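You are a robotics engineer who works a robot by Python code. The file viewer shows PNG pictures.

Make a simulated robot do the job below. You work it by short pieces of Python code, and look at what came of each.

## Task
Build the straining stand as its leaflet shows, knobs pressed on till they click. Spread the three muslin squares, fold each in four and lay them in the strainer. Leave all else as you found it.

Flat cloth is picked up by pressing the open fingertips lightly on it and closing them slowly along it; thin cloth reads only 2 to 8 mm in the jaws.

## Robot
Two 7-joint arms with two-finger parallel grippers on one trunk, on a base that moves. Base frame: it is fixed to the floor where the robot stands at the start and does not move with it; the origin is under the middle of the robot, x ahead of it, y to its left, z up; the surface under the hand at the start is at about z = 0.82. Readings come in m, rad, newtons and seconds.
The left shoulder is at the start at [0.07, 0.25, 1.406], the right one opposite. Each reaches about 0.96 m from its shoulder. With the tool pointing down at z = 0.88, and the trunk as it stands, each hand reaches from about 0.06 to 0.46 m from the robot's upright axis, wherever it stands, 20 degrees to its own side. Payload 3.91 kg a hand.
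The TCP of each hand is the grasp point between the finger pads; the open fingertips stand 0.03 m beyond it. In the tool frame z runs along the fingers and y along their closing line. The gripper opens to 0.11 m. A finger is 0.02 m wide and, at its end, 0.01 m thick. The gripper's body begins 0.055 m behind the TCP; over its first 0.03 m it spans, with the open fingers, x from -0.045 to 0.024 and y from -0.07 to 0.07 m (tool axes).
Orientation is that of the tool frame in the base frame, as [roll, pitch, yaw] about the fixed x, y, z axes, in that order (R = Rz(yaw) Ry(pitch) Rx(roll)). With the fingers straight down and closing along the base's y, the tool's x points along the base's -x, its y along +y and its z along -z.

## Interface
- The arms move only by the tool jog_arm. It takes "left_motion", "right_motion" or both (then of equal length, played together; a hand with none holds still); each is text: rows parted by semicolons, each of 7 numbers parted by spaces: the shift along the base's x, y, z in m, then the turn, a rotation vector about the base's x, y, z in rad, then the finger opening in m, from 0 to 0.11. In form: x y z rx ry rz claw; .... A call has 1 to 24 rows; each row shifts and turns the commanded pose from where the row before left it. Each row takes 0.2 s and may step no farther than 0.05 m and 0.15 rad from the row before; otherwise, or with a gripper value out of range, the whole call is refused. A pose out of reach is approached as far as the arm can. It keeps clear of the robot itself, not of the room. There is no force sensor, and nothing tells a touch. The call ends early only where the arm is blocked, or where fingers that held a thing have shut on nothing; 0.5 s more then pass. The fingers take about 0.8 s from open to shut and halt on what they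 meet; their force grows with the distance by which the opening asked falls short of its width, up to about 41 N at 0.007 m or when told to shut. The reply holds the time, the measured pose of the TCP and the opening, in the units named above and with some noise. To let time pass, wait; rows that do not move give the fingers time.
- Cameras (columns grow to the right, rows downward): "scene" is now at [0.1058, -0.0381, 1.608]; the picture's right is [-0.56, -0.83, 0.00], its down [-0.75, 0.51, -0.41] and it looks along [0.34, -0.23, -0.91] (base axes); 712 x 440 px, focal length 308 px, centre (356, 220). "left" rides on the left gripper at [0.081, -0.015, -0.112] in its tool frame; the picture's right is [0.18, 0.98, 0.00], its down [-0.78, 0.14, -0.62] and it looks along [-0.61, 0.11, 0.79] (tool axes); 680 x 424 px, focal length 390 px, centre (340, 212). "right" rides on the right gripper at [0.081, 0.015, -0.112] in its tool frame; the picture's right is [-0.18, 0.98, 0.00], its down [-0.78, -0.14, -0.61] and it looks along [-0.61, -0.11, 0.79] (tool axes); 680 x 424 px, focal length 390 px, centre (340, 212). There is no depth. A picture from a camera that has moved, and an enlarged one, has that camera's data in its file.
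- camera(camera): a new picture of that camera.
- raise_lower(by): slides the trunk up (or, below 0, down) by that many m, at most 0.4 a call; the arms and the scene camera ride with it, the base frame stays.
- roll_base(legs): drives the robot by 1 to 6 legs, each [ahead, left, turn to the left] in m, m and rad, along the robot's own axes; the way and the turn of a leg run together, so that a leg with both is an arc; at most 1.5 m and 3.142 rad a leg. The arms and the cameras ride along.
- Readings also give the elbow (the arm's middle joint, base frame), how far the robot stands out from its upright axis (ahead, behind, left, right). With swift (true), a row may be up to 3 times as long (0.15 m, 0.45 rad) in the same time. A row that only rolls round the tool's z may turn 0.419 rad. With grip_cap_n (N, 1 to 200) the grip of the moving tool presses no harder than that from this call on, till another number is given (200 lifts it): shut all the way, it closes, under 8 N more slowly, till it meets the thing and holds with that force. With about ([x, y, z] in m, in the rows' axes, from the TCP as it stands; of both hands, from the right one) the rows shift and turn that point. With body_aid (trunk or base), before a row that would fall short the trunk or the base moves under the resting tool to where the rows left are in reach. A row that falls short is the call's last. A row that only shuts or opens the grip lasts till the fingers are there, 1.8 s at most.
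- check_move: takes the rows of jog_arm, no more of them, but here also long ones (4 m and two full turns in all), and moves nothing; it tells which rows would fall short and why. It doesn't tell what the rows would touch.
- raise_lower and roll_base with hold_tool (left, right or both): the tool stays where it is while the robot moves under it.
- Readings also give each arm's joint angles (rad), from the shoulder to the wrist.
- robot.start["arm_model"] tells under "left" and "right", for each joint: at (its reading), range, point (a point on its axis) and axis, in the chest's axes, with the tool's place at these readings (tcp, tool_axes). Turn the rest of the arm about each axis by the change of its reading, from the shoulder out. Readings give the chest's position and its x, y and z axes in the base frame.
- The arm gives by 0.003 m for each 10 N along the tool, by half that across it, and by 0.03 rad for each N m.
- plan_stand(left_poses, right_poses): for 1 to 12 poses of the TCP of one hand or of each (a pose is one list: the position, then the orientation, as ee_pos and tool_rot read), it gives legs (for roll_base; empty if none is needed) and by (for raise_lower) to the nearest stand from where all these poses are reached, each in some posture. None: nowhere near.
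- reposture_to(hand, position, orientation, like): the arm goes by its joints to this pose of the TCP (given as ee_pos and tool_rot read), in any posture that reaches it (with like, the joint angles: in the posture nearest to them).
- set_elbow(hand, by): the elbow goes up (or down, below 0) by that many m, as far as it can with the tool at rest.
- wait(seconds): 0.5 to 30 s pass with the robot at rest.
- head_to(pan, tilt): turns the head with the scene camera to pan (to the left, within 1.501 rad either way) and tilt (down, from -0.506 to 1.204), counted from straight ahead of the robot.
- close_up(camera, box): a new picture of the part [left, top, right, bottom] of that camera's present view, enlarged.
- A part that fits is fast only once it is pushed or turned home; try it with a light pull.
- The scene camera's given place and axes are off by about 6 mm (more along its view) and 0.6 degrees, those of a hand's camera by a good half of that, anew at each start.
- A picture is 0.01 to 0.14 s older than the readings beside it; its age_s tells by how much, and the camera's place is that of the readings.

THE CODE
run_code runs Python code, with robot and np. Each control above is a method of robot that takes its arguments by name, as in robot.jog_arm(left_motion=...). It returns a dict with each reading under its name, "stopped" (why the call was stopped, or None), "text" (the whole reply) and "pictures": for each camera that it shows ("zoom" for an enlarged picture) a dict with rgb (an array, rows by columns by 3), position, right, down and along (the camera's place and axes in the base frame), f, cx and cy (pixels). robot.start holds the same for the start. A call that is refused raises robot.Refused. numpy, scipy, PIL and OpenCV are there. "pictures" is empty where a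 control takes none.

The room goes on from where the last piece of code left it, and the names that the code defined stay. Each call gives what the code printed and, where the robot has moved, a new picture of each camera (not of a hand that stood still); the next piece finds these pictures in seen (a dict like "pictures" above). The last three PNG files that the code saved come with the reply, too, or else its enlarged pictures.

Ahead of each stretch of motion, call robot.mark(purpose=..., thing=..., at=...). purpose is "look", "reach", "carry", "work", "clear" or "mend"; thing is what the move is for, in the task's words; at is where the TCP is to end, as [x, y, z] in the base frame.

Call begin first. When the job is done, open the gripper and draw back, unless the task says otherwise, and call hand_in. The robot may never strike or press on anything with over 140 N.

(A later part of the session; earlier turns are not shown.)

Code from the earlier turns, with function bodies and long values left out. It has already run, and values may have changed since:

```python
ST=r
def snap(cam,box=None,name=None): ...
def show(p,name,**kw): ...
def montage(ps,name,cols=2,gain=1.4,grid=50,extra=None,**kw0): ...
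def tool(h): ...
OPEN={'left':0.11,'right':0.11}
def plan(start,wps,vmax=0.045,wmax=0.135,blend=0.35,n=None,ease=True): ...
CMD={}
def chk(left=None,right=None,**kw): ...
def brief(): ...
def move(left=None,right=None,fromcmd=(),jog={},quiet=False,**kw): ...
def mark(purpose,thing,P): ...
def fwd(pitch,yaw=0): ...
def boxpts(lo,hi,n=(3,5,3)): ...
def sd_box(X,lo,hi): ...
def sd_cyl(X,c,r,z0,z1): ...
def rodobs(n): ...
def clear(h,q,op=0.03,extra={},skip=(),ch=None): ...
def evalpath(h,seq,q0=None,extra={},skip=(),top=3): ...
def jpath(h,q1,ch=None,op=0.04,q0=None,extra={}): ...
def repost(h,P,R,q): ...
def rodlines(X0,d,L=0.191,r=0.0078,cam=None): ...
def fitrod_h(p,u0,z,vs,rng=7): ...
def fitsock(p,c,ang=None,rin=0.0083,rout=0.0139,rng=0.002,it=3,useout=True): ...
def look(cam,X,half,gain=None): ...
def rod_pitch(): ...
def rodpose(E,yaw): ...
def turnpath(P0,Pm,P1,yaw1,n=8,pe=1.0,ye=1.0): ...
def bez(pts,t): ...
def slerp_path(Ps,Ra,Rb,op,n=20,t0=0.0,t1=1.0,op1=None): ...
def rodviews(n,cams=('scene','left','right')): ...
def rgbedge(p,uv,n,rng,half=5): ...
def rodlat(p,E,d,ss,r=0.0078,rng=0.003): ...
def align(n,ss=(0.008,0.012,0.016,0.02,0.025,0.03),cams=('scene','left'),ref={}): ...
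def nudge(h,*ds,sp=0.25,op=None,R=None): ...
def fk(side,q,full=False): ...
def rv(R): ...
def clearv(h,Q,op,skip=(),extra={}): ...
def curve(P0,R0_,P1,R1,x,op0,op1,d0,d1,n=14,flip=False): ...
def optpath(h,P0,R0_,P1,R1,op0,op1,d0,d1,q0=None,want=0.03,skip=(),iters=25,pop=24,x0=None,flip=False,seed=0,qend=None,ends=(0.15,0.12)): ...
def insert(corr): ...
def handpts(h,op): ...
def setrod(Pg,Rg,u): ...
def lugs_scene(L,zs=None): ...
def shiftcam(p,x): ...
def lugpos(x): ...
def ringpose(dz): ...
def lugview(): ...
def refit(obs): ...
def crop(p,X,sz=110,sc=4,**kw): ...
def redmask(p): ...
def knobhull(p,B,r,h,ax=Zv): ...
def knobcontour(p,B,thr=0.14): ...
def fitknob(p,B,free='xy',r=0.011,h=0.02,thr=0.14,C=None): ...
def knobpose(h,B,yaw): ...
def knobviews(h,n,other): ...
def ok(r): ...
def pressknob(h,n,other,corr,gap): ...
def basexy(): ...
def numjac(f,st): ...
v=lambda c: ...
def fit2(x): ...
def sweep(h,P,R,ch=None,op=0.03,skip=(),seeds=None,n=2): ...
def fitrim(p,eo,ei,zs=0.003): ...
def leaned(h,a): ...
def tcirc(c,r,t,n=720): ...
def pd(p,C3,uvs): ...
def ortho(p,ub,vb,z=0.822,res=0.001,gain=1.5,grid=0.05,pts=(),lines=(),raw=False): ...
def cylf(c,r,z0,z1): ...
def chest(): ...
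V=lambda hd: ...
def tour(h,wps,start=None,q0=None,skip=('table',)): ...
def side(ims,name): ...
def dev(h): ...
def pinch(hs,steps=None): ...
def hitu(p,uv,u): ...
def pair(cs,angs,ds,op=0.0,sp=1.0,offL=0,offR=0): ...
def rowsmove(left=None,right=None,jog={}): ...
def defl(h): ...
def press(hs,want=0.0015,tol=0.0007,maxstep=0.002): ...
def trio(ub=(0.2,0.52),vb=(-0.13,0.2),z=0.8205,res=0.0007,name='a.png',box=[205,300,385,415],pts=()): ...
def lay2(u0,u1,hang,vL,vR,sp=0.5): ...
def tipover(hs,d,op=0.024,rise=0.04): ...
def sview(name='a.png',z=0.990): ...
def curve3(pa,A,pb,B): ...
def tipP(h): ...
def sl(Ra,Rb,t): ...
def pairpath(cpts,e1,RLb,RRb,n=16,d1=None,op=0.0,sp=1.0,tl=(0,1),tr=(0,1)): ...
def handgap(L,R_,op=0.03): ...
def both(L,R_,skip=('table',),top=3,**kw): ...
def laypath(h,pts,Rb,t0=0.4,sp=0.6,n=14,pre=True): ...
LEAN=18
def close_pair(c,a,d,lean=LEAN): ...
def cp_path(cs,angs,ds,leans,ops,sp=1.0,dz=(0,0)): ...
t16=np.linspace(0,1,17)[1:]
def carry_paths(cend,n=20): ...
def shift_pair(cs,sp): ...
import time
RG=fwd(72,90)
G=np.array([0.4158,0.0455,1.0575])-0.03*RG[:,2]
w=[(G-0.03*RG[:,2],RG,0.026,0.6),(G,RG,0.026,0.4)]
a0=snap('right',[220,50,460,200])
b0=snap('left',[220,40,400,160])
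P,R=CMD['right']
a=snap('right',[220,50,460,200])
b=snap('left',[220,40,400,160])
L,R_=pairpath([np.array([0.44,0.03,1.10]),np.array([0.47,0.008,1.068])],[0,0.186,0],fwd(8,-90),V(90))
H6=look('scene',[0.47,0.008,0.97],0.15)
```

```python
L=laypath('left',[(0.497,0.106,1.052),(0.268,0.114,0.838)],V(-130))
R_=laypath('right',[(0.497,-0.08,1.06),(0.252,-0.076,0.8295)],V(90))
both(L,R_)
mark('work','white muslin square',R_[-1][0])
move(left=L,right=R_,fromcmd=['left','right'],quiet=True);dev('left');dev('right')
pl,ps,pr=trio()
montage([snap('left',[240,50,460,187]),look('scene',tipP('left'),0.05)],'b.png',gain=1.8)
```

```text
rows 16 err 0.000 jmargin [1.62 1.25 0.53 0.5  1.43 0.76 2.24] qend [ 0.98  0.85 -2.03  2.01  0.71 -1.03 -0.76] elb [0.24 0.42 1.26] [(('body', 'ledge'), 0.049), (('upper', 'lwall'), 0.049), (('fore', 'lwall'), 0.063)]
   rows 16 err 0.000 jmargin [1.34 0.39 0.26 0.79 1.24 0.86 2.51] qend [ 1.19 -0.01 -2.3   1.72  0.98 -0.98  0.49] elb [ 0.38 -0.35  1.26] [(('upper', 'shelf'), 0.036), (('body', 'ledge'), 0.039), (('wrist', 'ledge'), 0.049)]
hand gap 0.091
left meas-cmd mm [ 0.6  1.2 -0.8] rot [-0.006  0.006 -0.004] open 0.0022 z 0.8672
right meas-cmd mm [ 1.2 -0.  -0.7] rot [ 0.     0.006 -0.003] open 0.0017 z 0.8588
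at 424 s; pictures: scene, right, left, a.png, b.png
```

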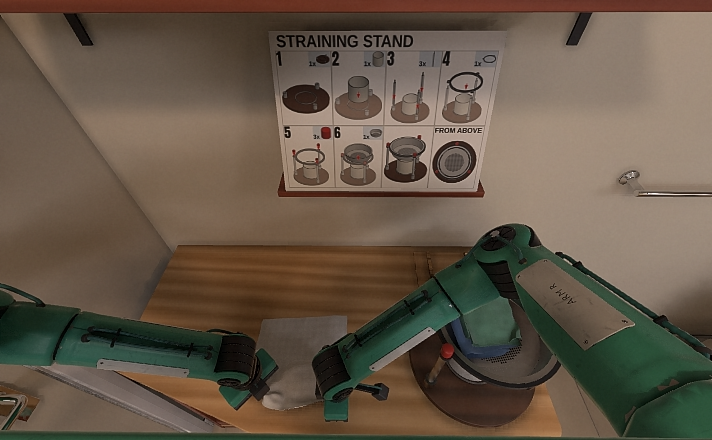

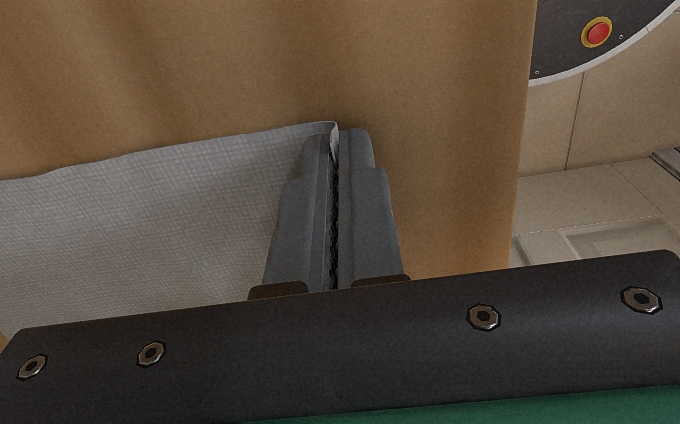

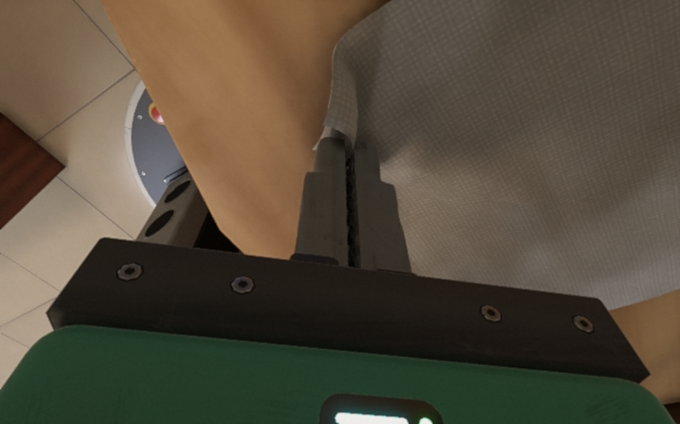

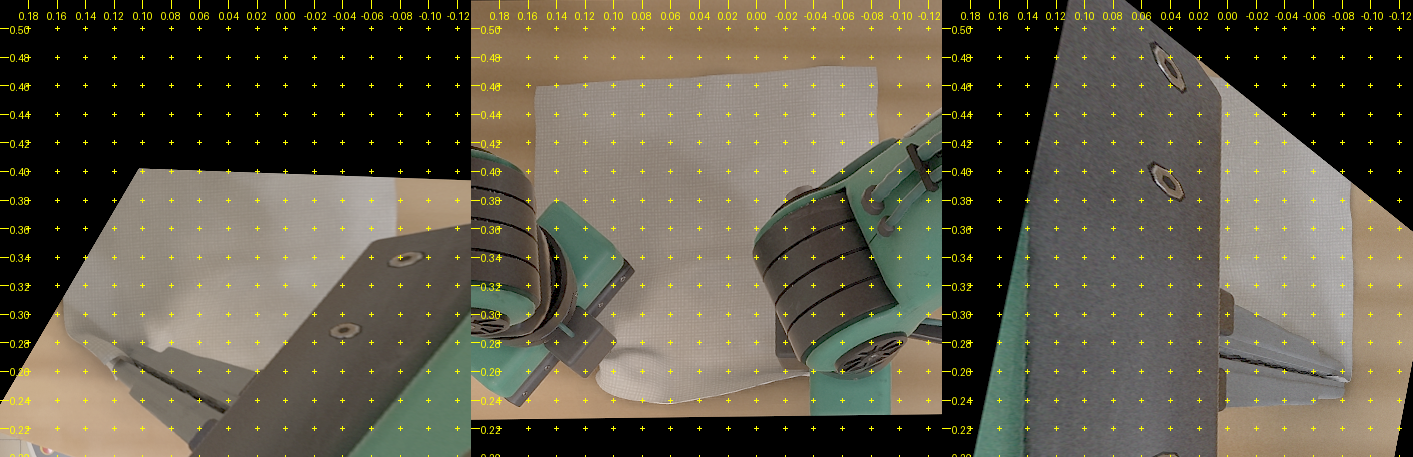

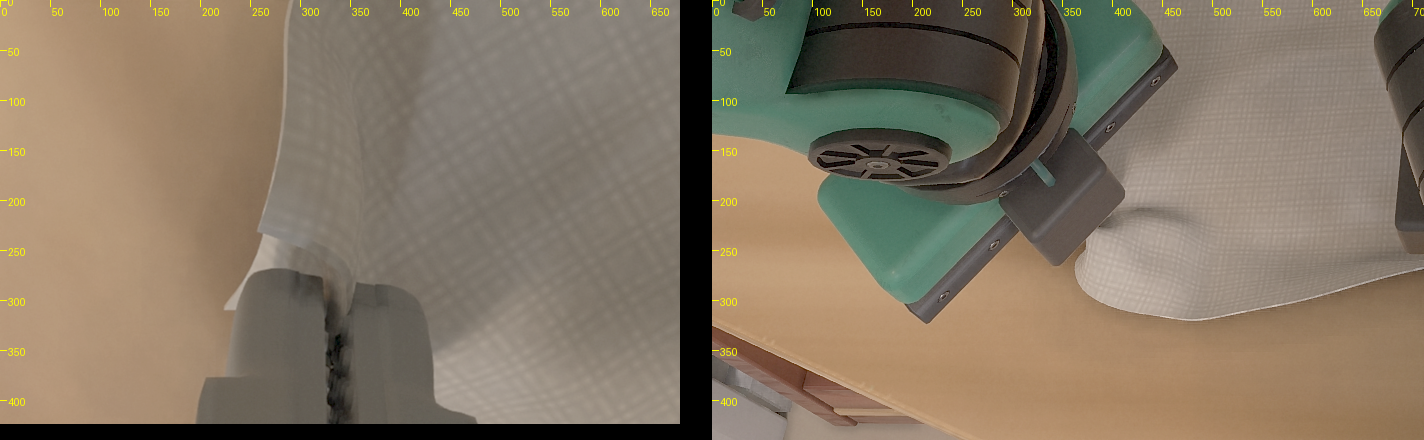

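```python
brief()
print(CMD)
trio()
```

```text
left [0.2686 0.1152 0.8672] z [-0.0061 -0.0065 -1.    ] x [ 0.646   0.7633 -0.0088] open 0.0022 q [0.986, 0.86, -2.037, 2.014, 0.714, -1.019, -0.768] elb [0.2342 0.4203 1.2661]
right [ 0.2532 -0.076   0.8588] z [-0.0058  0.0001 -1.    ] x [-0.003 -1.    -0.   ] open 0.0017 q [1.122, 0.045, -2.215, 1.723, 0.946, -1.061, 0.429] elb [ 0.3672 -0.3731  1.2401]
{'left': (array([0.268, 0.114, 0.868]), array([[ 0.6428,  0.766 ,  0.    ],
       [ 0.766 , -0.6428,  0.    ],
       [ 0.    , -0.    , -1.    ]])), 'right': (array([ 0.252 , -0.076 ,  0.8595]), array([[-0., -1., -0.],
       [-1.,  0.,  0.],
       [-0.,  0., -1.]]))}
at 424 s; pictures: a.png
```

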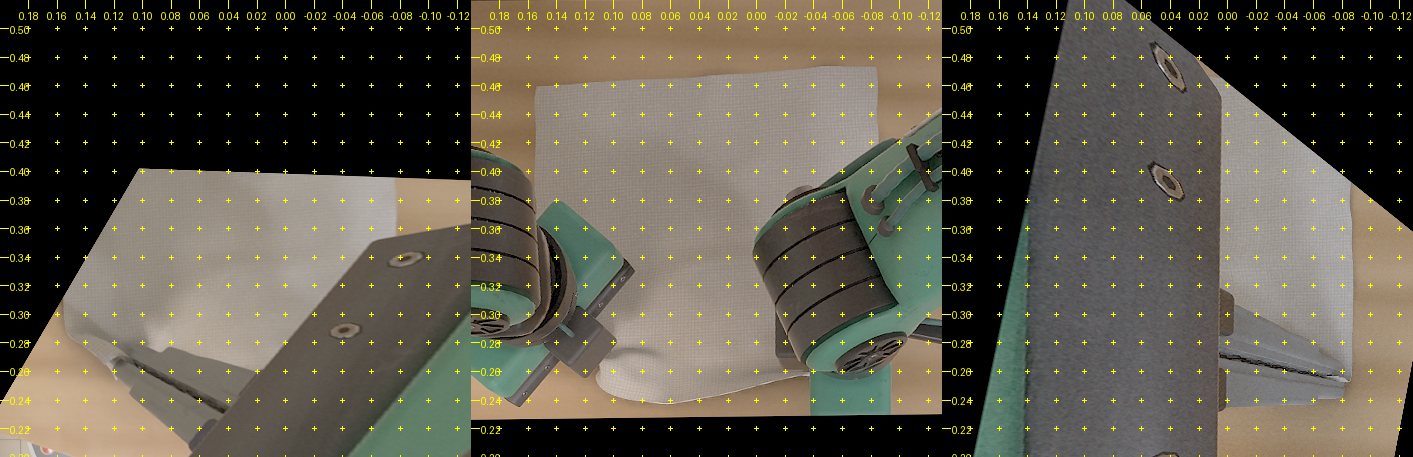

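```python
pl=snap('left');pr=snap('right')
from PIL import Image
Image.fromarray(np.hstack([pl['rgb'],pr['rgb']])).save('b.png')
```

```text
at 424 s; pictures: b.png
```

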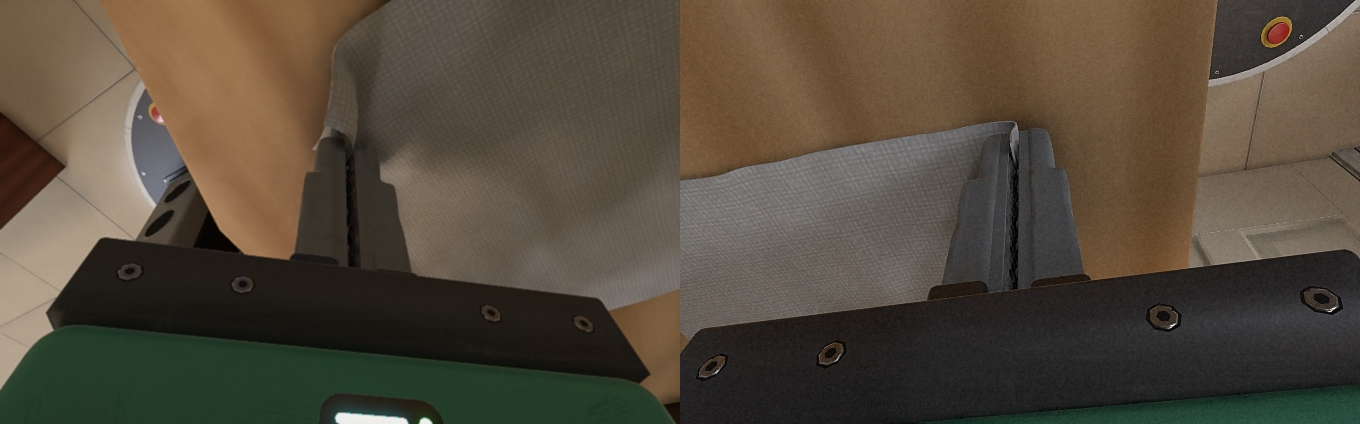

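```python
mark('clear','white muslin square',[0.245,0.134,0.89])
o=np.array([-0.766,0.643,0.]);RL=CMD['left'][1];P0=np.array([0.259,0.1217,0.8486])
L=[(np.array([0.264,0.1175,0.859]),RL,0),(np.array([0.260,0.121,0.8515]),RL,0),(P0,RL,0),(P0,RL,0),
   (P0+o*0.006,RL,0.014),(P0+o*0.010,RL,0.022),(P0+o*0.014,RL,0.030),(P0+o*0.018,RL,0.038),(P0+o*0.019,RL,0.040),(P0+o*0.019+[0,0,0.008],RL,0.040),(P0+o*0.016+[0,0,0.028],RL,0.042),(P0+o*0.010+[0,0,0.05],RL,0.042)]
P,R=CMD['right'];d=np.array([-1.,0,0])
Rr=[(P+[0,0,-0.001],R,0),(P+[-0.001,0,-0.002],R,0),(P+[-0.002,0,-0.003],R,0),(P+[-0.002,0,-0.003],R,0)]
P=P+[-0.002,0,-0.003]
Rr+=[(P,R,0.014),(P+d*0.005,R,0.024),(P+d*0.012+[0,0,0.0005],R,0.024),(P+d*0.02+[0,0,0.001],R,0.024),(P+d*0.03+[0,0,0.004],R,0.024),(P+d*0.034+[0,0,0.014],R,0.024),(P+d*0.032+[0,0,0.03],R,0.03),(P+d*0.02+[0,0,0.046],R,0.036)]
rowsmove(L,Rr);brief()
pl,ps,pr=trio(ub=(0.19,0.5))
Image.fromarray(np.hstack([pl['rgb'],pr['rgb']])).save('b.png')
```

```text
t 427.3
left [0.2526 0.1291 0.8975] z [-0.0047 -0.0045 -1.    ] x [ 0.647   0.7625 -0.0064] open 0.0418 q [1.005, 0.942, -2.033, 2.122, 0.7, -1.061, -0.771] elb [0.2167 0.4417 1.2829]
right [ 0.2312 -0.0758  0.9027] z [-0.0075 -0.0023 -1.    ] x [-0.004  -1.      0.0023] open 0.0358 q [1.168, 0.051, -2.183, 1.859, 0.953, -1.147, 0.508] elb [ 0.376  -0.3753  1.257 ]
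at 427 s; pictures: scene, right, left, a.png, b.png
```

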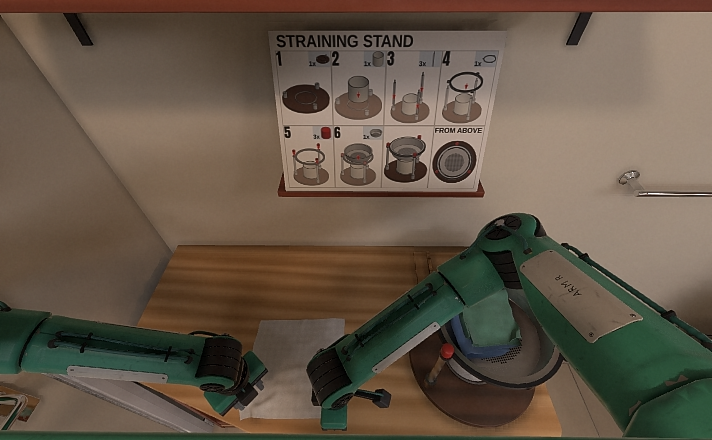

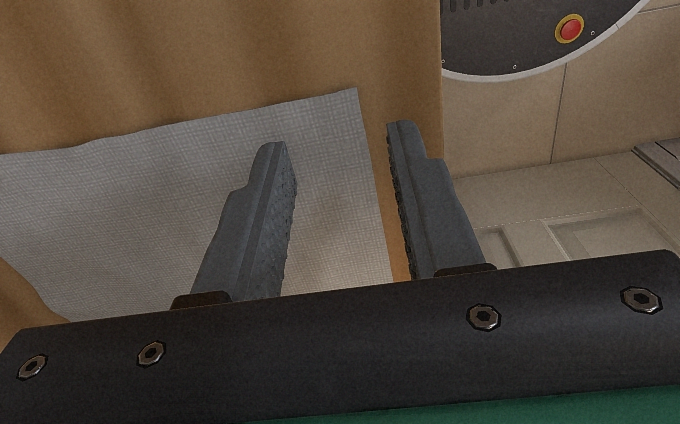

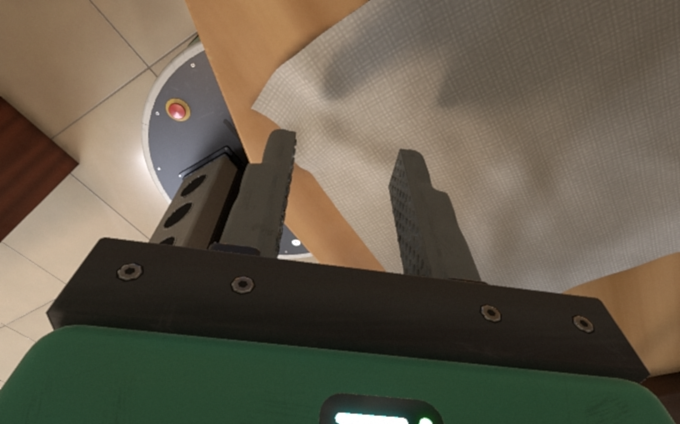

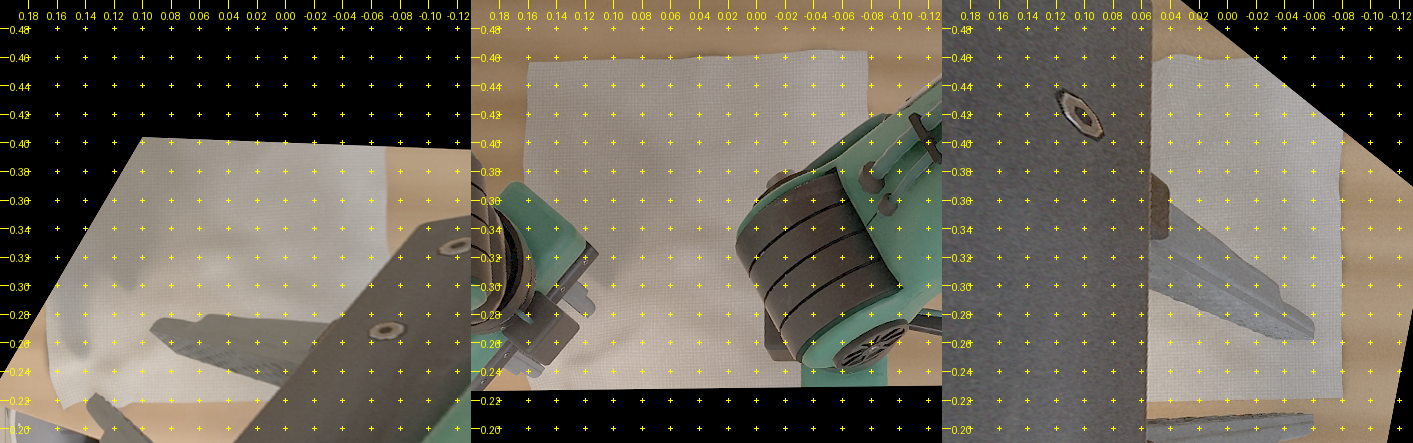

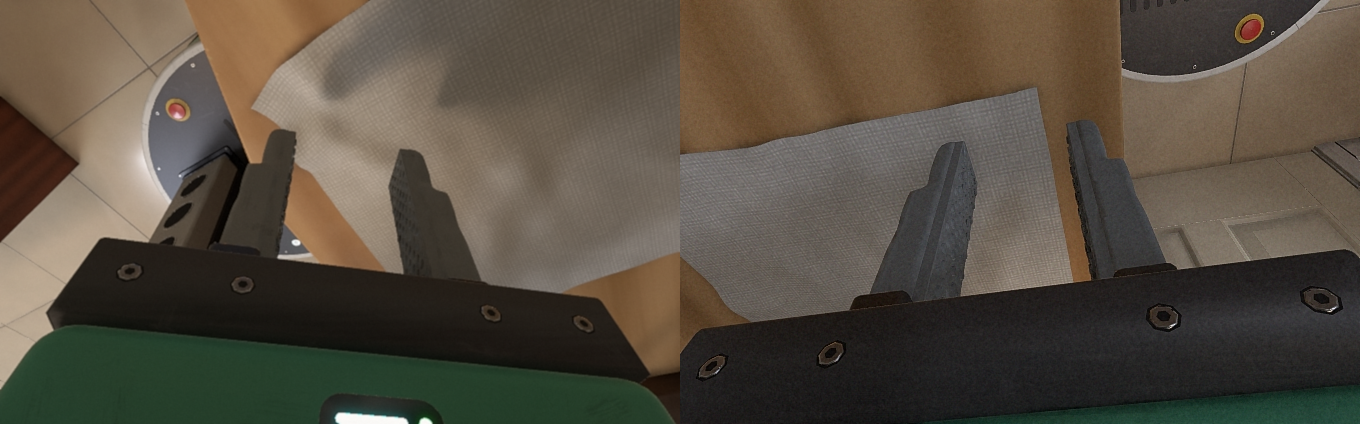

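```python
PL,RL=CMD['left'];PR,RR=CMD['right']
L=[(np.array([0.295,0.134,0.908]),V(-110),0.042),(np.array([0.339,0.137,0.905]),V(-90),0.042)]
Rr=[(np.array([0.287,-0.065,0.91]),V(90),0.042),(np.array([0.342,-0.054,0.905]),V(90),0.042)]
print(both(L,Rr))
```

```text
   rows 7 err 0.000 jmargin [1.96 1.32 0.55 0.4  1.96 0.92 2.28] qend [ 0.99  0.92 -1.83  1.96  0.9  -1.09 -0.31] elb [0.22 0.44 1.28] [(('upper', 'lwall'), 0.043), (('fore', 'lwall'), 0.057), (('upper', 'handle'), 0.145)]
   rows 7 err 0.000 jmargin [1.73 0.45 0.39 0.67 1.7  0.88 2.52] qend [ 1.24  0.05 -2.12  1.61  1.16 -1.06  0.2 ] elb [ 0.39 -0.37  1.28] [(('fore', 'r2'), 0.08), (('cam', 'r2'), 0.088), (('cam', 'ring'), 0.098)]
hand gap 0.091
{'left': array([ 0.9933,  0.9181, -1.834 ,  1.9567,  0.9034, -1.0897, -0.3143]), 'right': array([ 1.2369,  0.049 , -2.1164,  1.6146,  1.1575, -1.0563,  0.201 ])}
at 427 s; pictures: none, as the robot has not moved
```

```python
mark('reach','white muslin square',[0.34,0.137,0.849])
move(L,Rr,fromcmd=['left','right'])
pl,ps,pr=trio(ub=(0.19,0.5),pts=[(0.339,0.137,0.8205),(0.342,-0.054,0.8205)])
```

```text
7 rows, t 429.2
left [0.3402 0.1391 0.904 ] z [-0.0026 -0.005  -1.    ] x [ 0.0085  1.     -0.005 ] open 0.0418 q [0.997, 0.927, -1.838, 1.958, 0.906, -1.08, -0.326] elb [0.2225 0.4368 1.2809]
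right [ 0.3435 -0.0537  0.9045] z [-0.004   0.0007 -1.    ] x [-0.0024 -1.     -0.0007] open 0.0413 q [1.23, 0.047, -2.11, 1.614, 1.155, -1.066, 0.204] elb [ 0.3857 -0.3725  1.282 ]
at 429 s; pictures: scene, right, left, a.png
```

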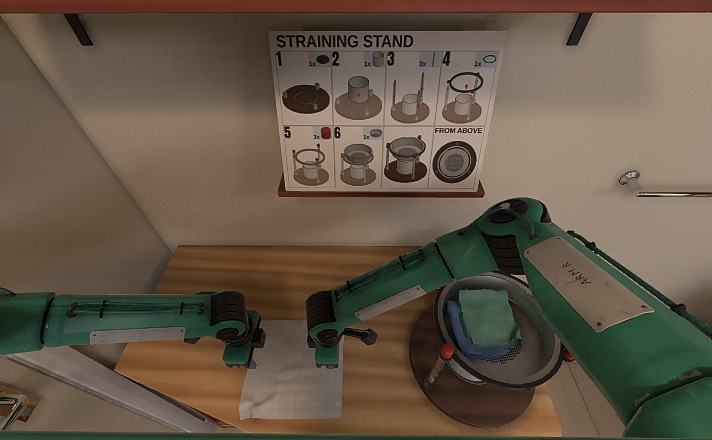

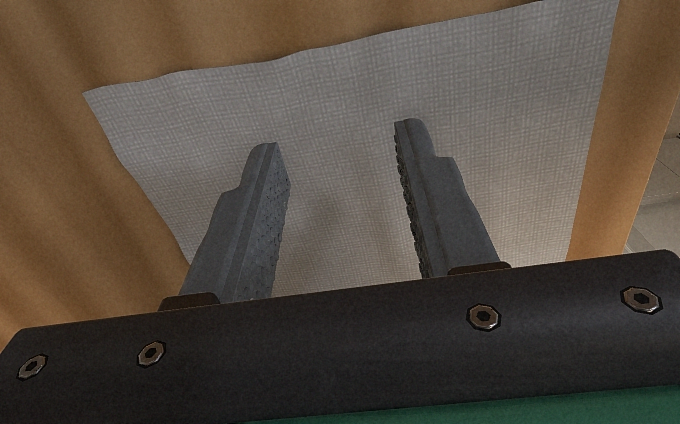

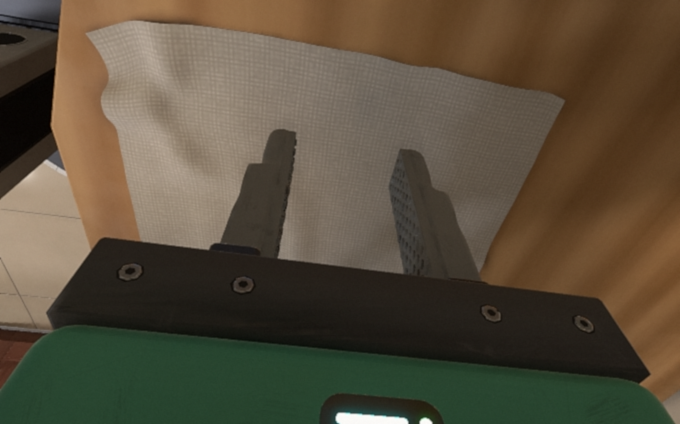

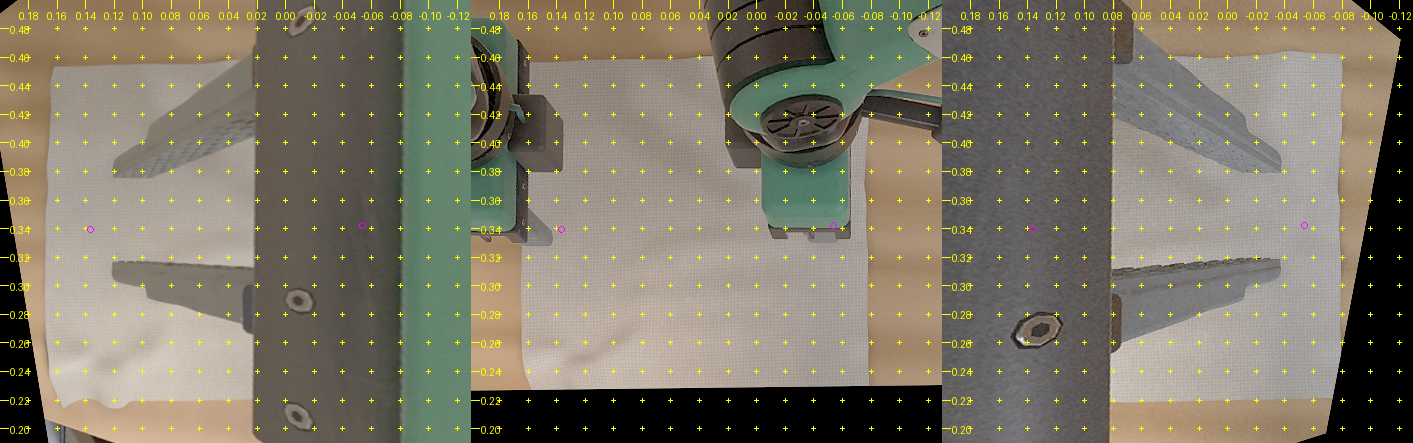

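```python
L=[(np.array([0.3345,0.141,0.865]),V(-90),0.042),(np.array([0.3345,0.141,0.8485]),V(-90),0.042,0.3)]
Rr=[(np.array([0.341,-0.054,0.866]),V(90),0.042),(np.array([0.341,-0.054,0.8502]),V(90),0.042,0.3)]
move(L,Rr,fromcmd=['left','right'],quiet=True)
press(['left','right'])
pinch(['left','right'])
brief()
```

```text
t 430.5
left meas-cmd mm [1.1 1.1 2.1] rot [-0.003  0.002 -0.001] open 0.0415 z 0.8492
right meas-cmd mm [0.5 0.5 1.5] rot [-0.     0.004 -0.003] open 0.0413 z 0.8517
left meas-cmd mm [1.5 0.9 2.2] rot [-0.002  0.001 -0.004] open 0.0017 z 0.8493
right meas-cmd mm [1.1 1.2 1.5] rot [-0.002  0.002 -0.002] open 0.0017 z 0.8517
t 432.9 None
left [0.336  0.1419 0.8493] z [-0.001  -0.0017 -1.    ] x [ 0.0036  1.     -0.0017] open 0.0017 q [0.927, 0.867, -1.869, 1.831, 0.853, -0.99, -0.321] elb [0.2259 0.4214 1.2559]
right [ 0.3421 -0.0528  0.8517] z [-0.0018 -0.002  -1.    ] x [-0.0021 -1.      0.002 ] open 0.0017 q [1.147, 0.012, -2.155, 1.484, 1.121, -1.002, 0.169] elb [ 0.3721 -0.3592  1.2501]
at 433 s; pictures: scene, right, left
```

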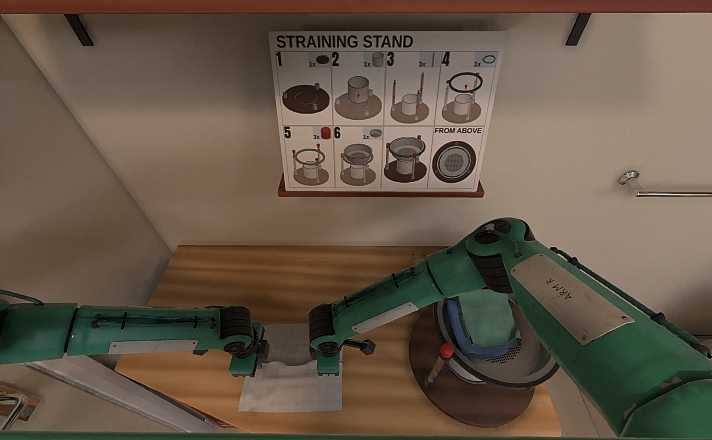

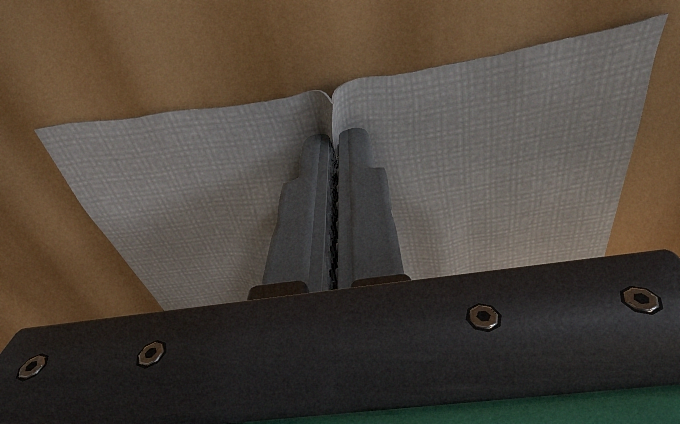

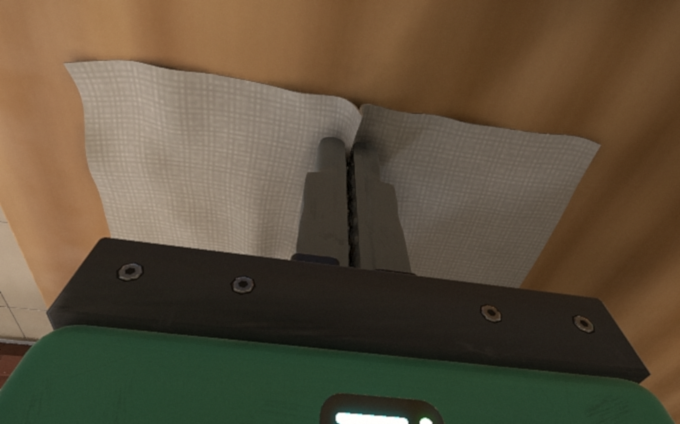

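```python
mark('work','white muslin square',[0.435,0.131,0.856])
L=[(np.array([0.3345,0.141,0.90]),V(-90),0,0.5),(np.array([0.333,0.139,0.95]),V(-90),0,0.5),(np.array([0.325,0.131,0.985]),V(-90),0,0.5)]
Rr=[(np.array([0.340,-0.054,0.902]),V(90),0,0.5),(np.array([0.336,-0.056,0.952]),V(90),0,0.5),(np.array([0.325,-0.064,0.987]),V(90),0,0.5)]
both(L,Rr)
move(L,Rr,fromcmd=['left','right'])
p=snap('scene',[205,300,385,415]);Image.fromarray(p['rgb']).save('a.png')
```

```text
rows 8 err 0.000 jmargin [1.87 1.27 0.7  0.36 1.89 0.79 2.69] qend [ 1.1   0.99 -1.81  2.15  0.98 -1.22 -0.27] elb [0.22 0.46 1.31] [(('upper', 'lwall'), 0.031), (('fore', 'lwall'), 0.045), (('upper', 'handle'), 0.13)]
   rows 8 err 0.000 jmargin [1.61 0.43 0.42 0.68 1.65 0.86 2.72] qend [ 1.36  0.1  -2.05  1.83  1.21 -1.15  0.28] elb [ 0.4  -0.39  1.33] [(('fore', 'r2'), 0.082), (('fore', 'strainer'), 0.088), (('fore', 'ring'), 0.089)]
hand gap 0.095
8 rows, t 435.0
left [0.3263 0.1326 0.9844] z [-0.0019 -0.0047 -1.    ] x [ 0.0033  1.     -0.0047] open 0.0017 q [1.108, 1.004, -1.817, 2.161, 0.977, -1.21, -0.276] elb [0.2152 0.4556 1.3169]
right [ 0.3264 -0.0636  0.9867] z [-0.0028 -0.0016 -1.    ] x [-0.0017 -1.      0.0016] open 0.0017 q [1.361, 0.096, -2.051, 1.831, 1.213, -1.159, 0.295] elb [ 0.4014 -0.3914  1.333 ]
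at 436 s; pictures: scene, right, left, a.png
```

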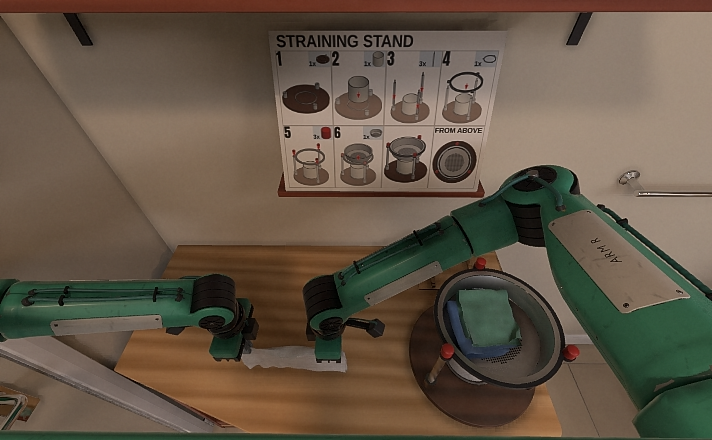

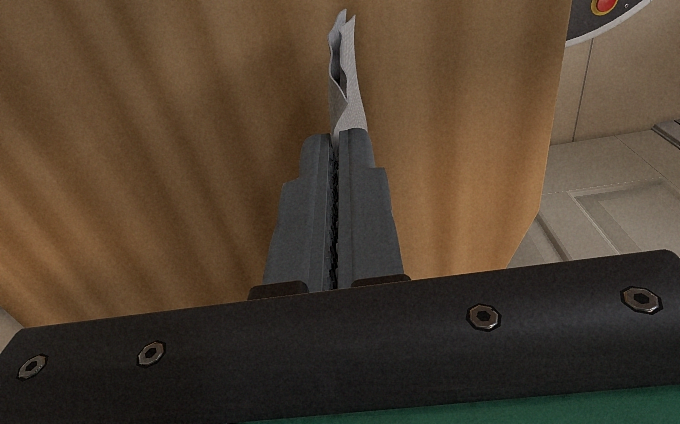

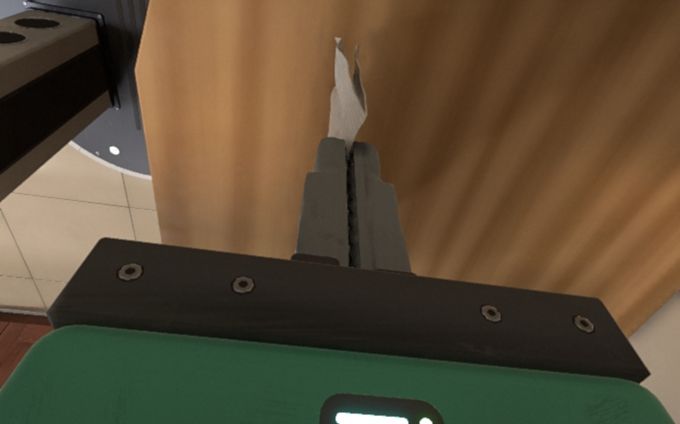

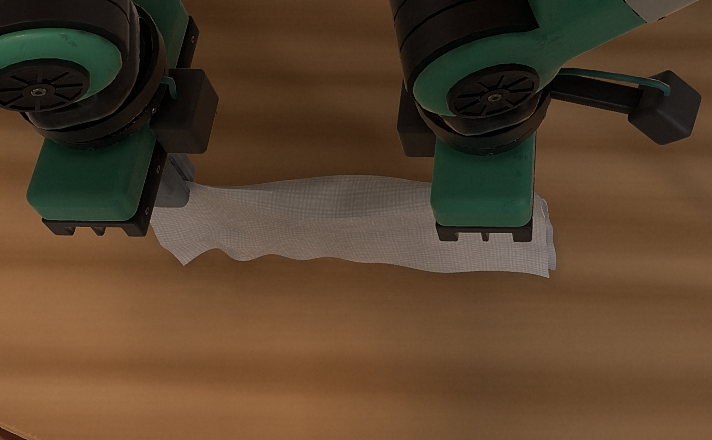

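```python
W=lay2(0.305,0.435,0.104,0.131,-0.064)
both(W['left'],W['right'])
move(**W,fromcmd=['left','right'])
pl,ps,pr=trio(ub=(0.26,0.5))
```

```text
rows 10 err 0.000 jmargin [1.88 1.14 0.72 0.33 1.8  0.79 2.49] qend [ 1.02  0.74 -1.82  1.6   1.07 -1.   -0.51] elb [0.27 0.39 1.26] [(('upper', 'lwall'), 0.028), (('fore', 'lwall'), 0.042), (('upper', 'handle'), 0.144)]
   rows 10 err 0.000 jmargin [1.62 0.43 0.45 0.66 1.57 0.85 2.67] qend [ 1.18  0.03 -2.1   1.28  1.29 -0.97 -0.12] elb [ 0.38 -0.36  1.26] [(('cam', 'ring'), 0.088), (('fore', 'strainer'), 0.088), (('fore', 'ring'), 0.089)]
hand gap 0.095
10 rows, t 438.6
left [0.4361 0.1323 0.8551] z [-0.0023 -0.0045 -1.    ] x [ 0.0035  1.     -0.0045] open 0.0017 q [1.007, 0.749, -1.812, 1.599, 1.065, -0.993, -0.522] elb [0.2675 0.3867 1.2581]
right [ 0.4355 -0.0637  0.8586] z [-0.004  -0.0009 -1.    ] x [-0.0024 -1.      0.0009] open 0.0017 q [1.169, 0.03, -2.082, 1.285, 1.274, -0.986, -0.117] elb [ 0.3768 -0.3659  1.2599]
at 439 s; pictures: scene, right, left, a.png
```

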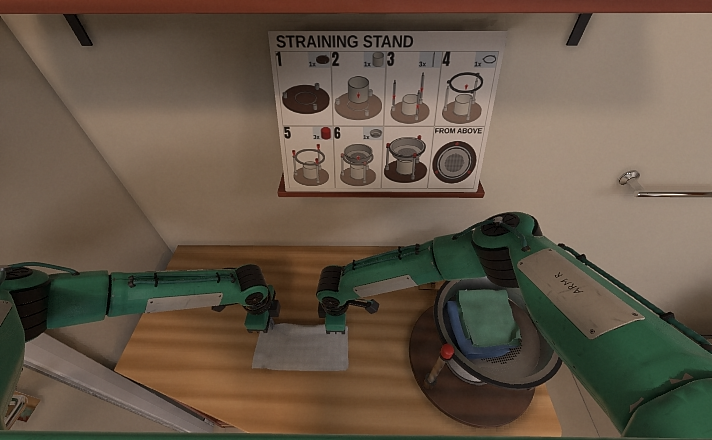

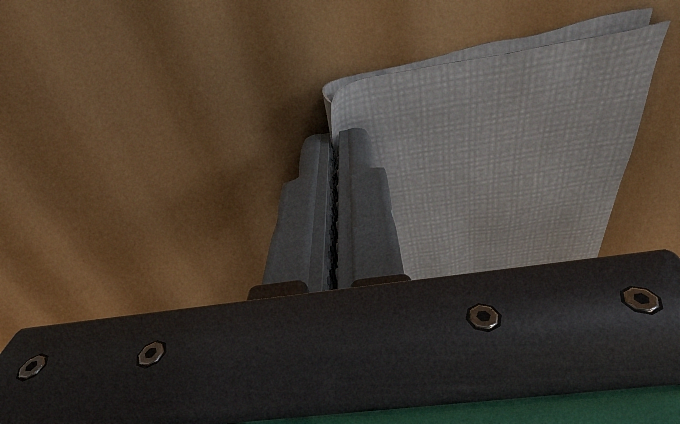

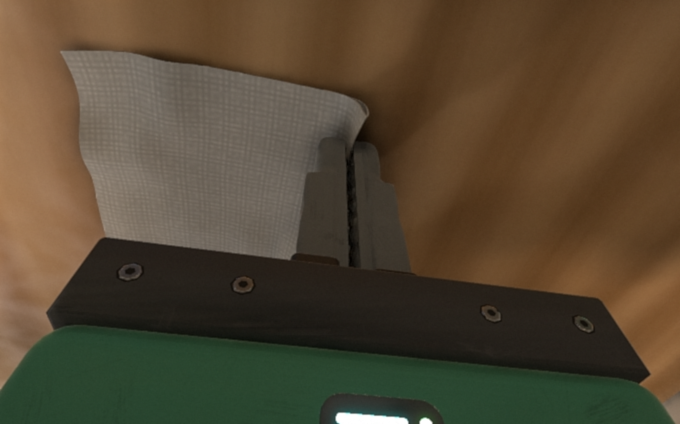

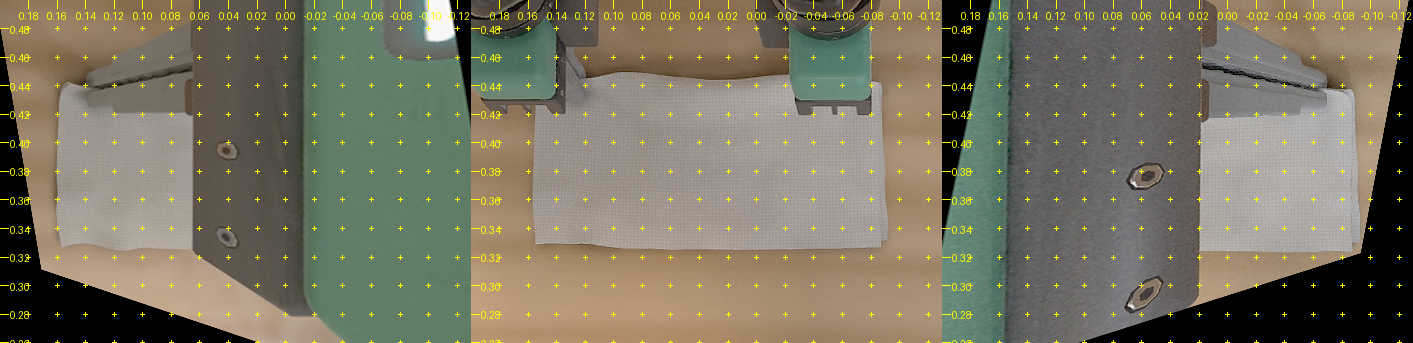

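```python
mark('clear','white muslin square',[0.471,0.131,0.896])
tipover(['left','right'],[1,0,0]);brief()
pl,ps,pr=trio(ub=(0.26,0.5))
```

```text
t 440.5
left [0.4716 0.1321 0.8953] z [-0.0035 -0.0077 -1.    ] x [ 0.0037  1.     -0.0077] open 0.0238 q [1.086, 0.749, -1.789, 1.588, 1.159, -1.049, -0.585] elb [0.28   0.3865 1.279 ]
right [ 0.4718 -0.0639  0.8981] z [-0.0046 -0.0033 -1.    ] x [-0.0008 -1.      0.0033] open 0.0238 q [1.232, 0.042, -2.035, 1.271, 1.351, -1.033, -0.197] elb [ 0.3867 -0.37    1.2839]
at 440 s; pictures: scene, right, left, a.png
```

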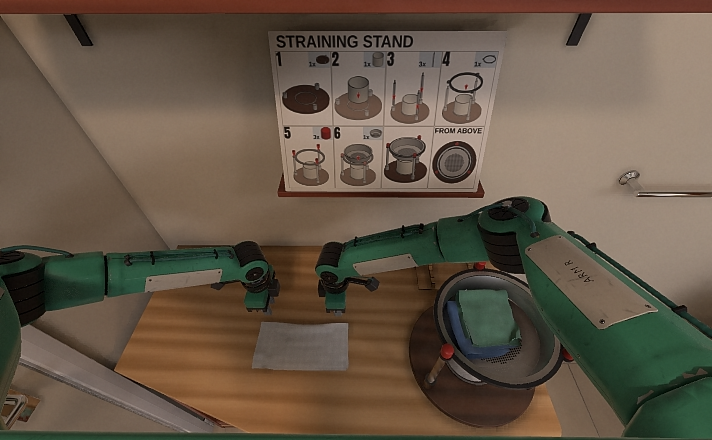

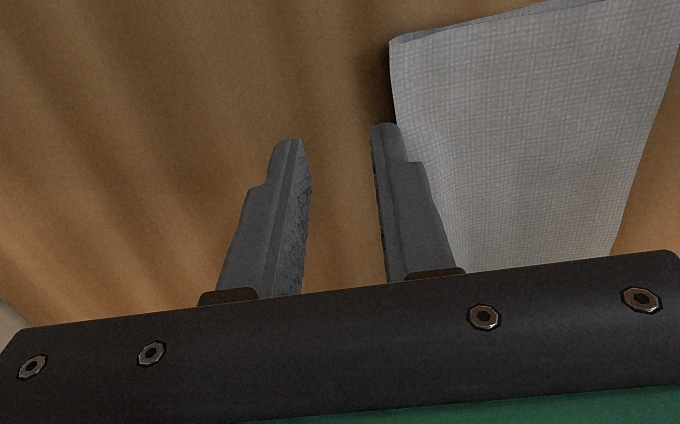

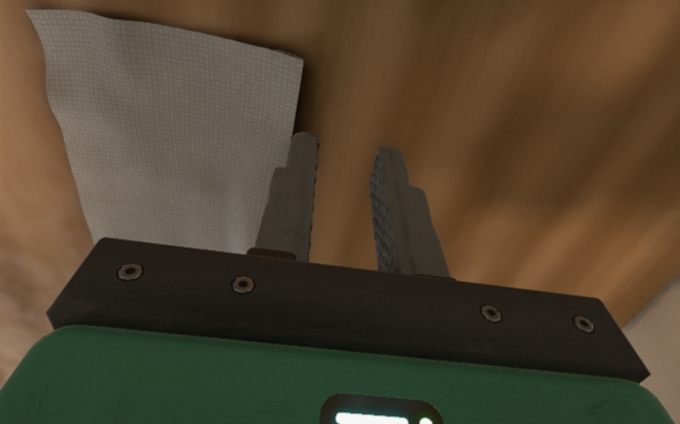

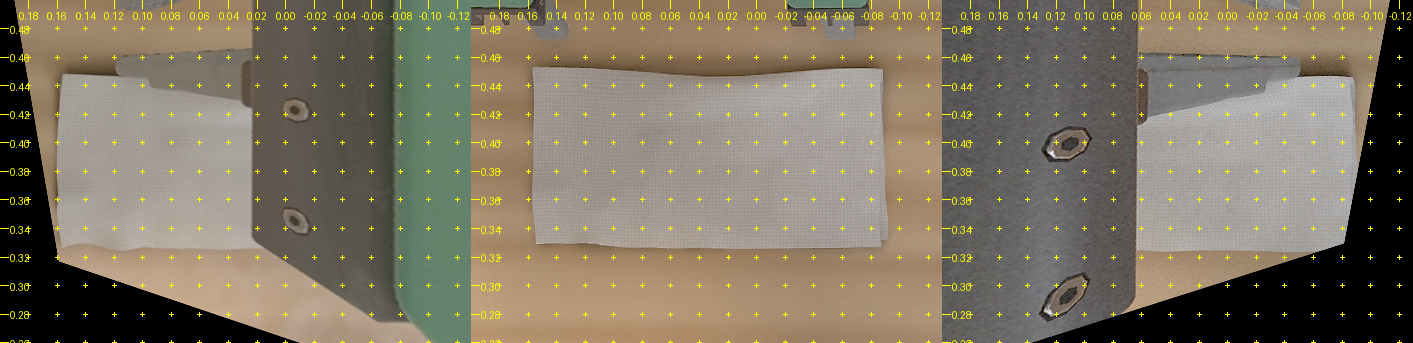

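```python
c0=(tipP('left')+tipP('right'))/2;c1=np.array([0.384,0.034,0.862])
L,Rr=cp_path([bez([c0,c0+[-0.04,0,0.02],c1+[0,0,0.02],c1],t) for t in t16],90-90*np.clip(t16*1.1,0,1),0.195+(0.068-0.195)*t16**1.5,LEAN*np.clip(t16*1.3,0,1),0.024+0.026*t16,dz=(-0.001,0.001))
print(c0,L[0][0],Rr[0][0],L[-1][0],Rr[-1][0])
q=both(L,Rr,top=4)
```

```text
[0.471  0.0335 0.8675] [0.4739 0.1302 0.8999] [ 0.4529 -0.0632  0.9019] [0.4273 0.034  0.8895] [0.3407 0.034  0.8915]
   rows 14 err 0.000 jmargin [1.83 0.91 0.69 0.93 1.32 0.81 0.85] qend [ 1.13  0.51 -1.88  1.47  1.49 -1.19 -2.15] elb [0.33 0.31 1.26] [(('fore', 'ledge'), 0.064), (('wrist', 'ledge'), 0.065), (('upper', 'lwall'), 0.098), (('fore', 'leaflet'), 0.099)]
   rows 14 err 0.000 jmargin [1.73 0.33 0.53 0.87 1.54 0.62 1.2 ] qend [ 0.91 -0.08 -1.87  1.47  0.6  -1.38  1.81] elb [ 0.32 -0.32  1.18] [(('fore', 'r2'), 0.054), (('upper', 'r2'), 0.059), (('fore', 'strainer'), 0.075), (('upper', 'strainer'), 0.076)]
hand gap 0.033
at 440 s; pictures: none, as the robot has not moved
```

```python
L2=L+[(np.r_[L[-1][0][:2],0.8498],L[-1][1],0.05,0.4)];R2=Rr+[(np.r_[Rr[-1][0][:2],0.852],Rr[-1][1],0.05,0.4)]
q=both(L2,R2,top=4)
r=chk(L,Rr,fromcmd=['left','right'])
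```

```text
rows 16 err 0.000 jmargin [1.83 0.87 0.67 0.93 1.32 0.81 0.8 ] qend [ 1.07  0.47 -1.89  1.36  1.48 -1.15 -2.2 ] elb [0.33 0.29 1.24] [(('fore', 'ledge'), 0.064), (('wrist', 'ledge'), 0.065), (('upper', 'lwall'), 0.098), (('fore', 'leaflet'), 0.099)]
   rows 16 err 0.000 jmargin [1.73 0.31 0.53 0.87 1.54 0.62 1.19] qend [ 0.86 -0.09 -1.9   1.37  0.57 -1.3   1.8 ] elb [ 0.31 -0.31  1.16] [(('fore', 'r2'), 0.036), (('upper', 'r2'), 0.042), (('fore', 'strainer'), 0.06), (('upper', 'strainer'), 0.061)]
hand gap 0.033
14 rows: every row is in reach
at 440 s; pictures: scene
```

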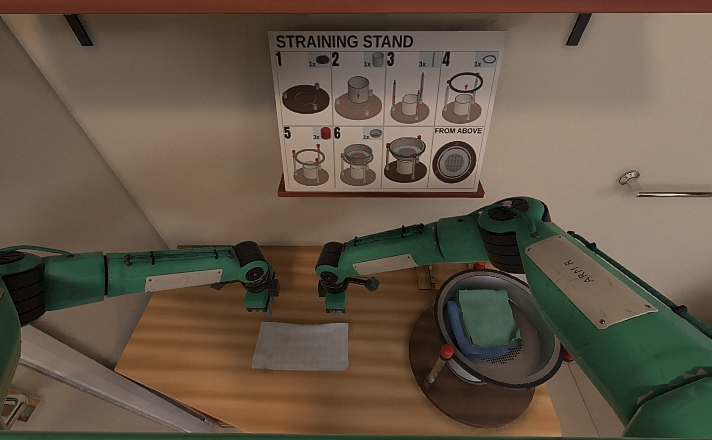

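```python
mark('reach','white muslin square',[0.427,0.034,0.85])
move(L,Rr,fromcmd=['left','right'])
print(clear('right',np.array(ST['right_joints']) if 'right_joints' in ST else q['right'],0.05,{},('table',))[:3])
pl,ps,pr=trio(ub=(0.28,0.5),pts=[(0.418,0.034,0.8205),(0.35,0.034,0.8205)])
```

```text
14 rows, t 443.8
left [0.4285 0.0357 0.8882] z [-0.3136 -0.0033 -0.9495] x [ 0.9495 -0.0088 -0.3136] open 0.0506 q [1.121, 0.517, -1.866, 1.47, 1.484, -1.201, -2.164] elb [0.3296 0.3098 1.2651]
right [0.3421 0.0345 0.8913] z [ 0.3095 -0.0002 -0.9509] x [-0.9509 -0.0004 -0.3095] open 0.0497 q [0.918, -0.084, -1.88, 1.466, 0.607, -1.375, 1.813] elb [ 0.3241 -0.3186  1.1801]
[(0.03620447018995311, 'fore', 'r2'), (0.04250940952034592, 'upper', 'r2'), (0.06040142230776829, 'fore', 'strainer')]
at 444 s; pictures: scene, right, left, a.png
```

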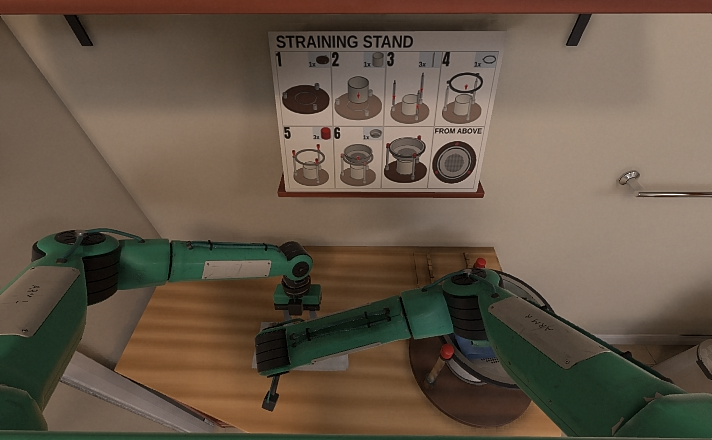

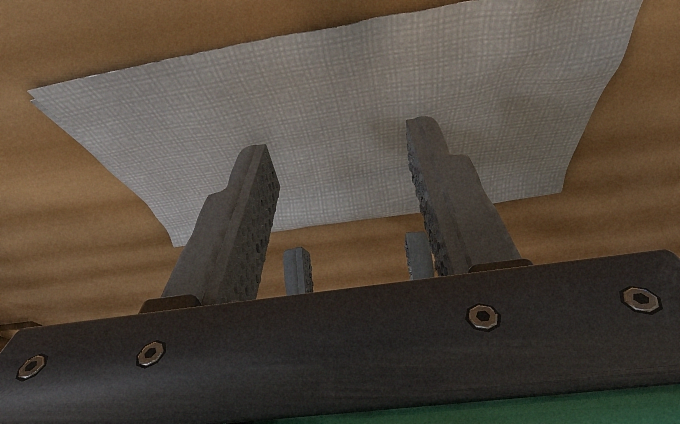

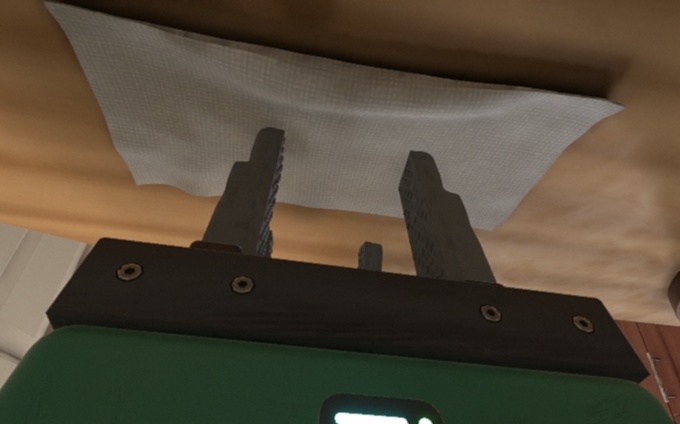

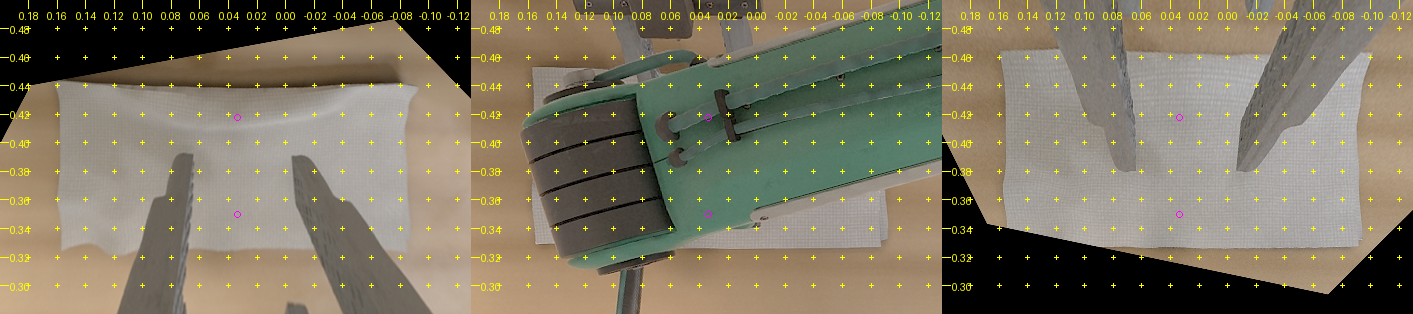

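```python
PL,RL=CMD['left'];PR,RR=CMD['right']
L=[(np.array([PL[0],0.0345,0.862]),RL,0.05),(np.array([PL[0],0.0345,0.8498]),RL,0.05,0.3)]
Rr=[(np.array([PR[0],0.0315,0.864]),RR,0.05),(np.array([PR[0],0.0315,0.852]),RR,0.05,0.3)]
move(L,Rr,fromcmd=['left','right'],quiet=True)
press(['left','right'])
pinch(['left','right'])
brief()
```

```text
left meas-cmd mm [1.4 0.9 1.2] rot [-0.003 -0.001 -0.006] open 0.048 z 0.851
right meas-cmd mm [0.8 0.2 1.8] rot [ 0.    -0.003  0.001] open 0.0497 z 0.8538
left meas-cmd mm [1.7 1.3 1.1] rot [-0.007  0.005 -0.008] open 0.0034 z 0.8509
right meas-cmd mm [0.6 0.5 2.1] rot [ 0.003 -0.004  0.005] open 0.0082 z 0.8541
t 452.1 None
left [0.429  0.0358 0.8509] z [-0.3139 -0.0036 -0.9494] x [ 0.9494 -0.0099 -0.3139] open 0.0034 q [1.073, 0.473, -1.885, 1.368, 1.484, -1.15, -2.213] elb [0.3286 0.2946 1.246 ]
right [0.3413 0.032  0.8541] z [ 0.3128  0.004  -0.9498] x [-0.9498 -0.0041 -0.3128] open 0.0082 q [0.874, -0.093, -1.911, 1.381, 0.571, -1.302, 1.805] elb [ 0.3122 -0.3147  1.1651]
at 452 s; pictures: scene, right, left
```

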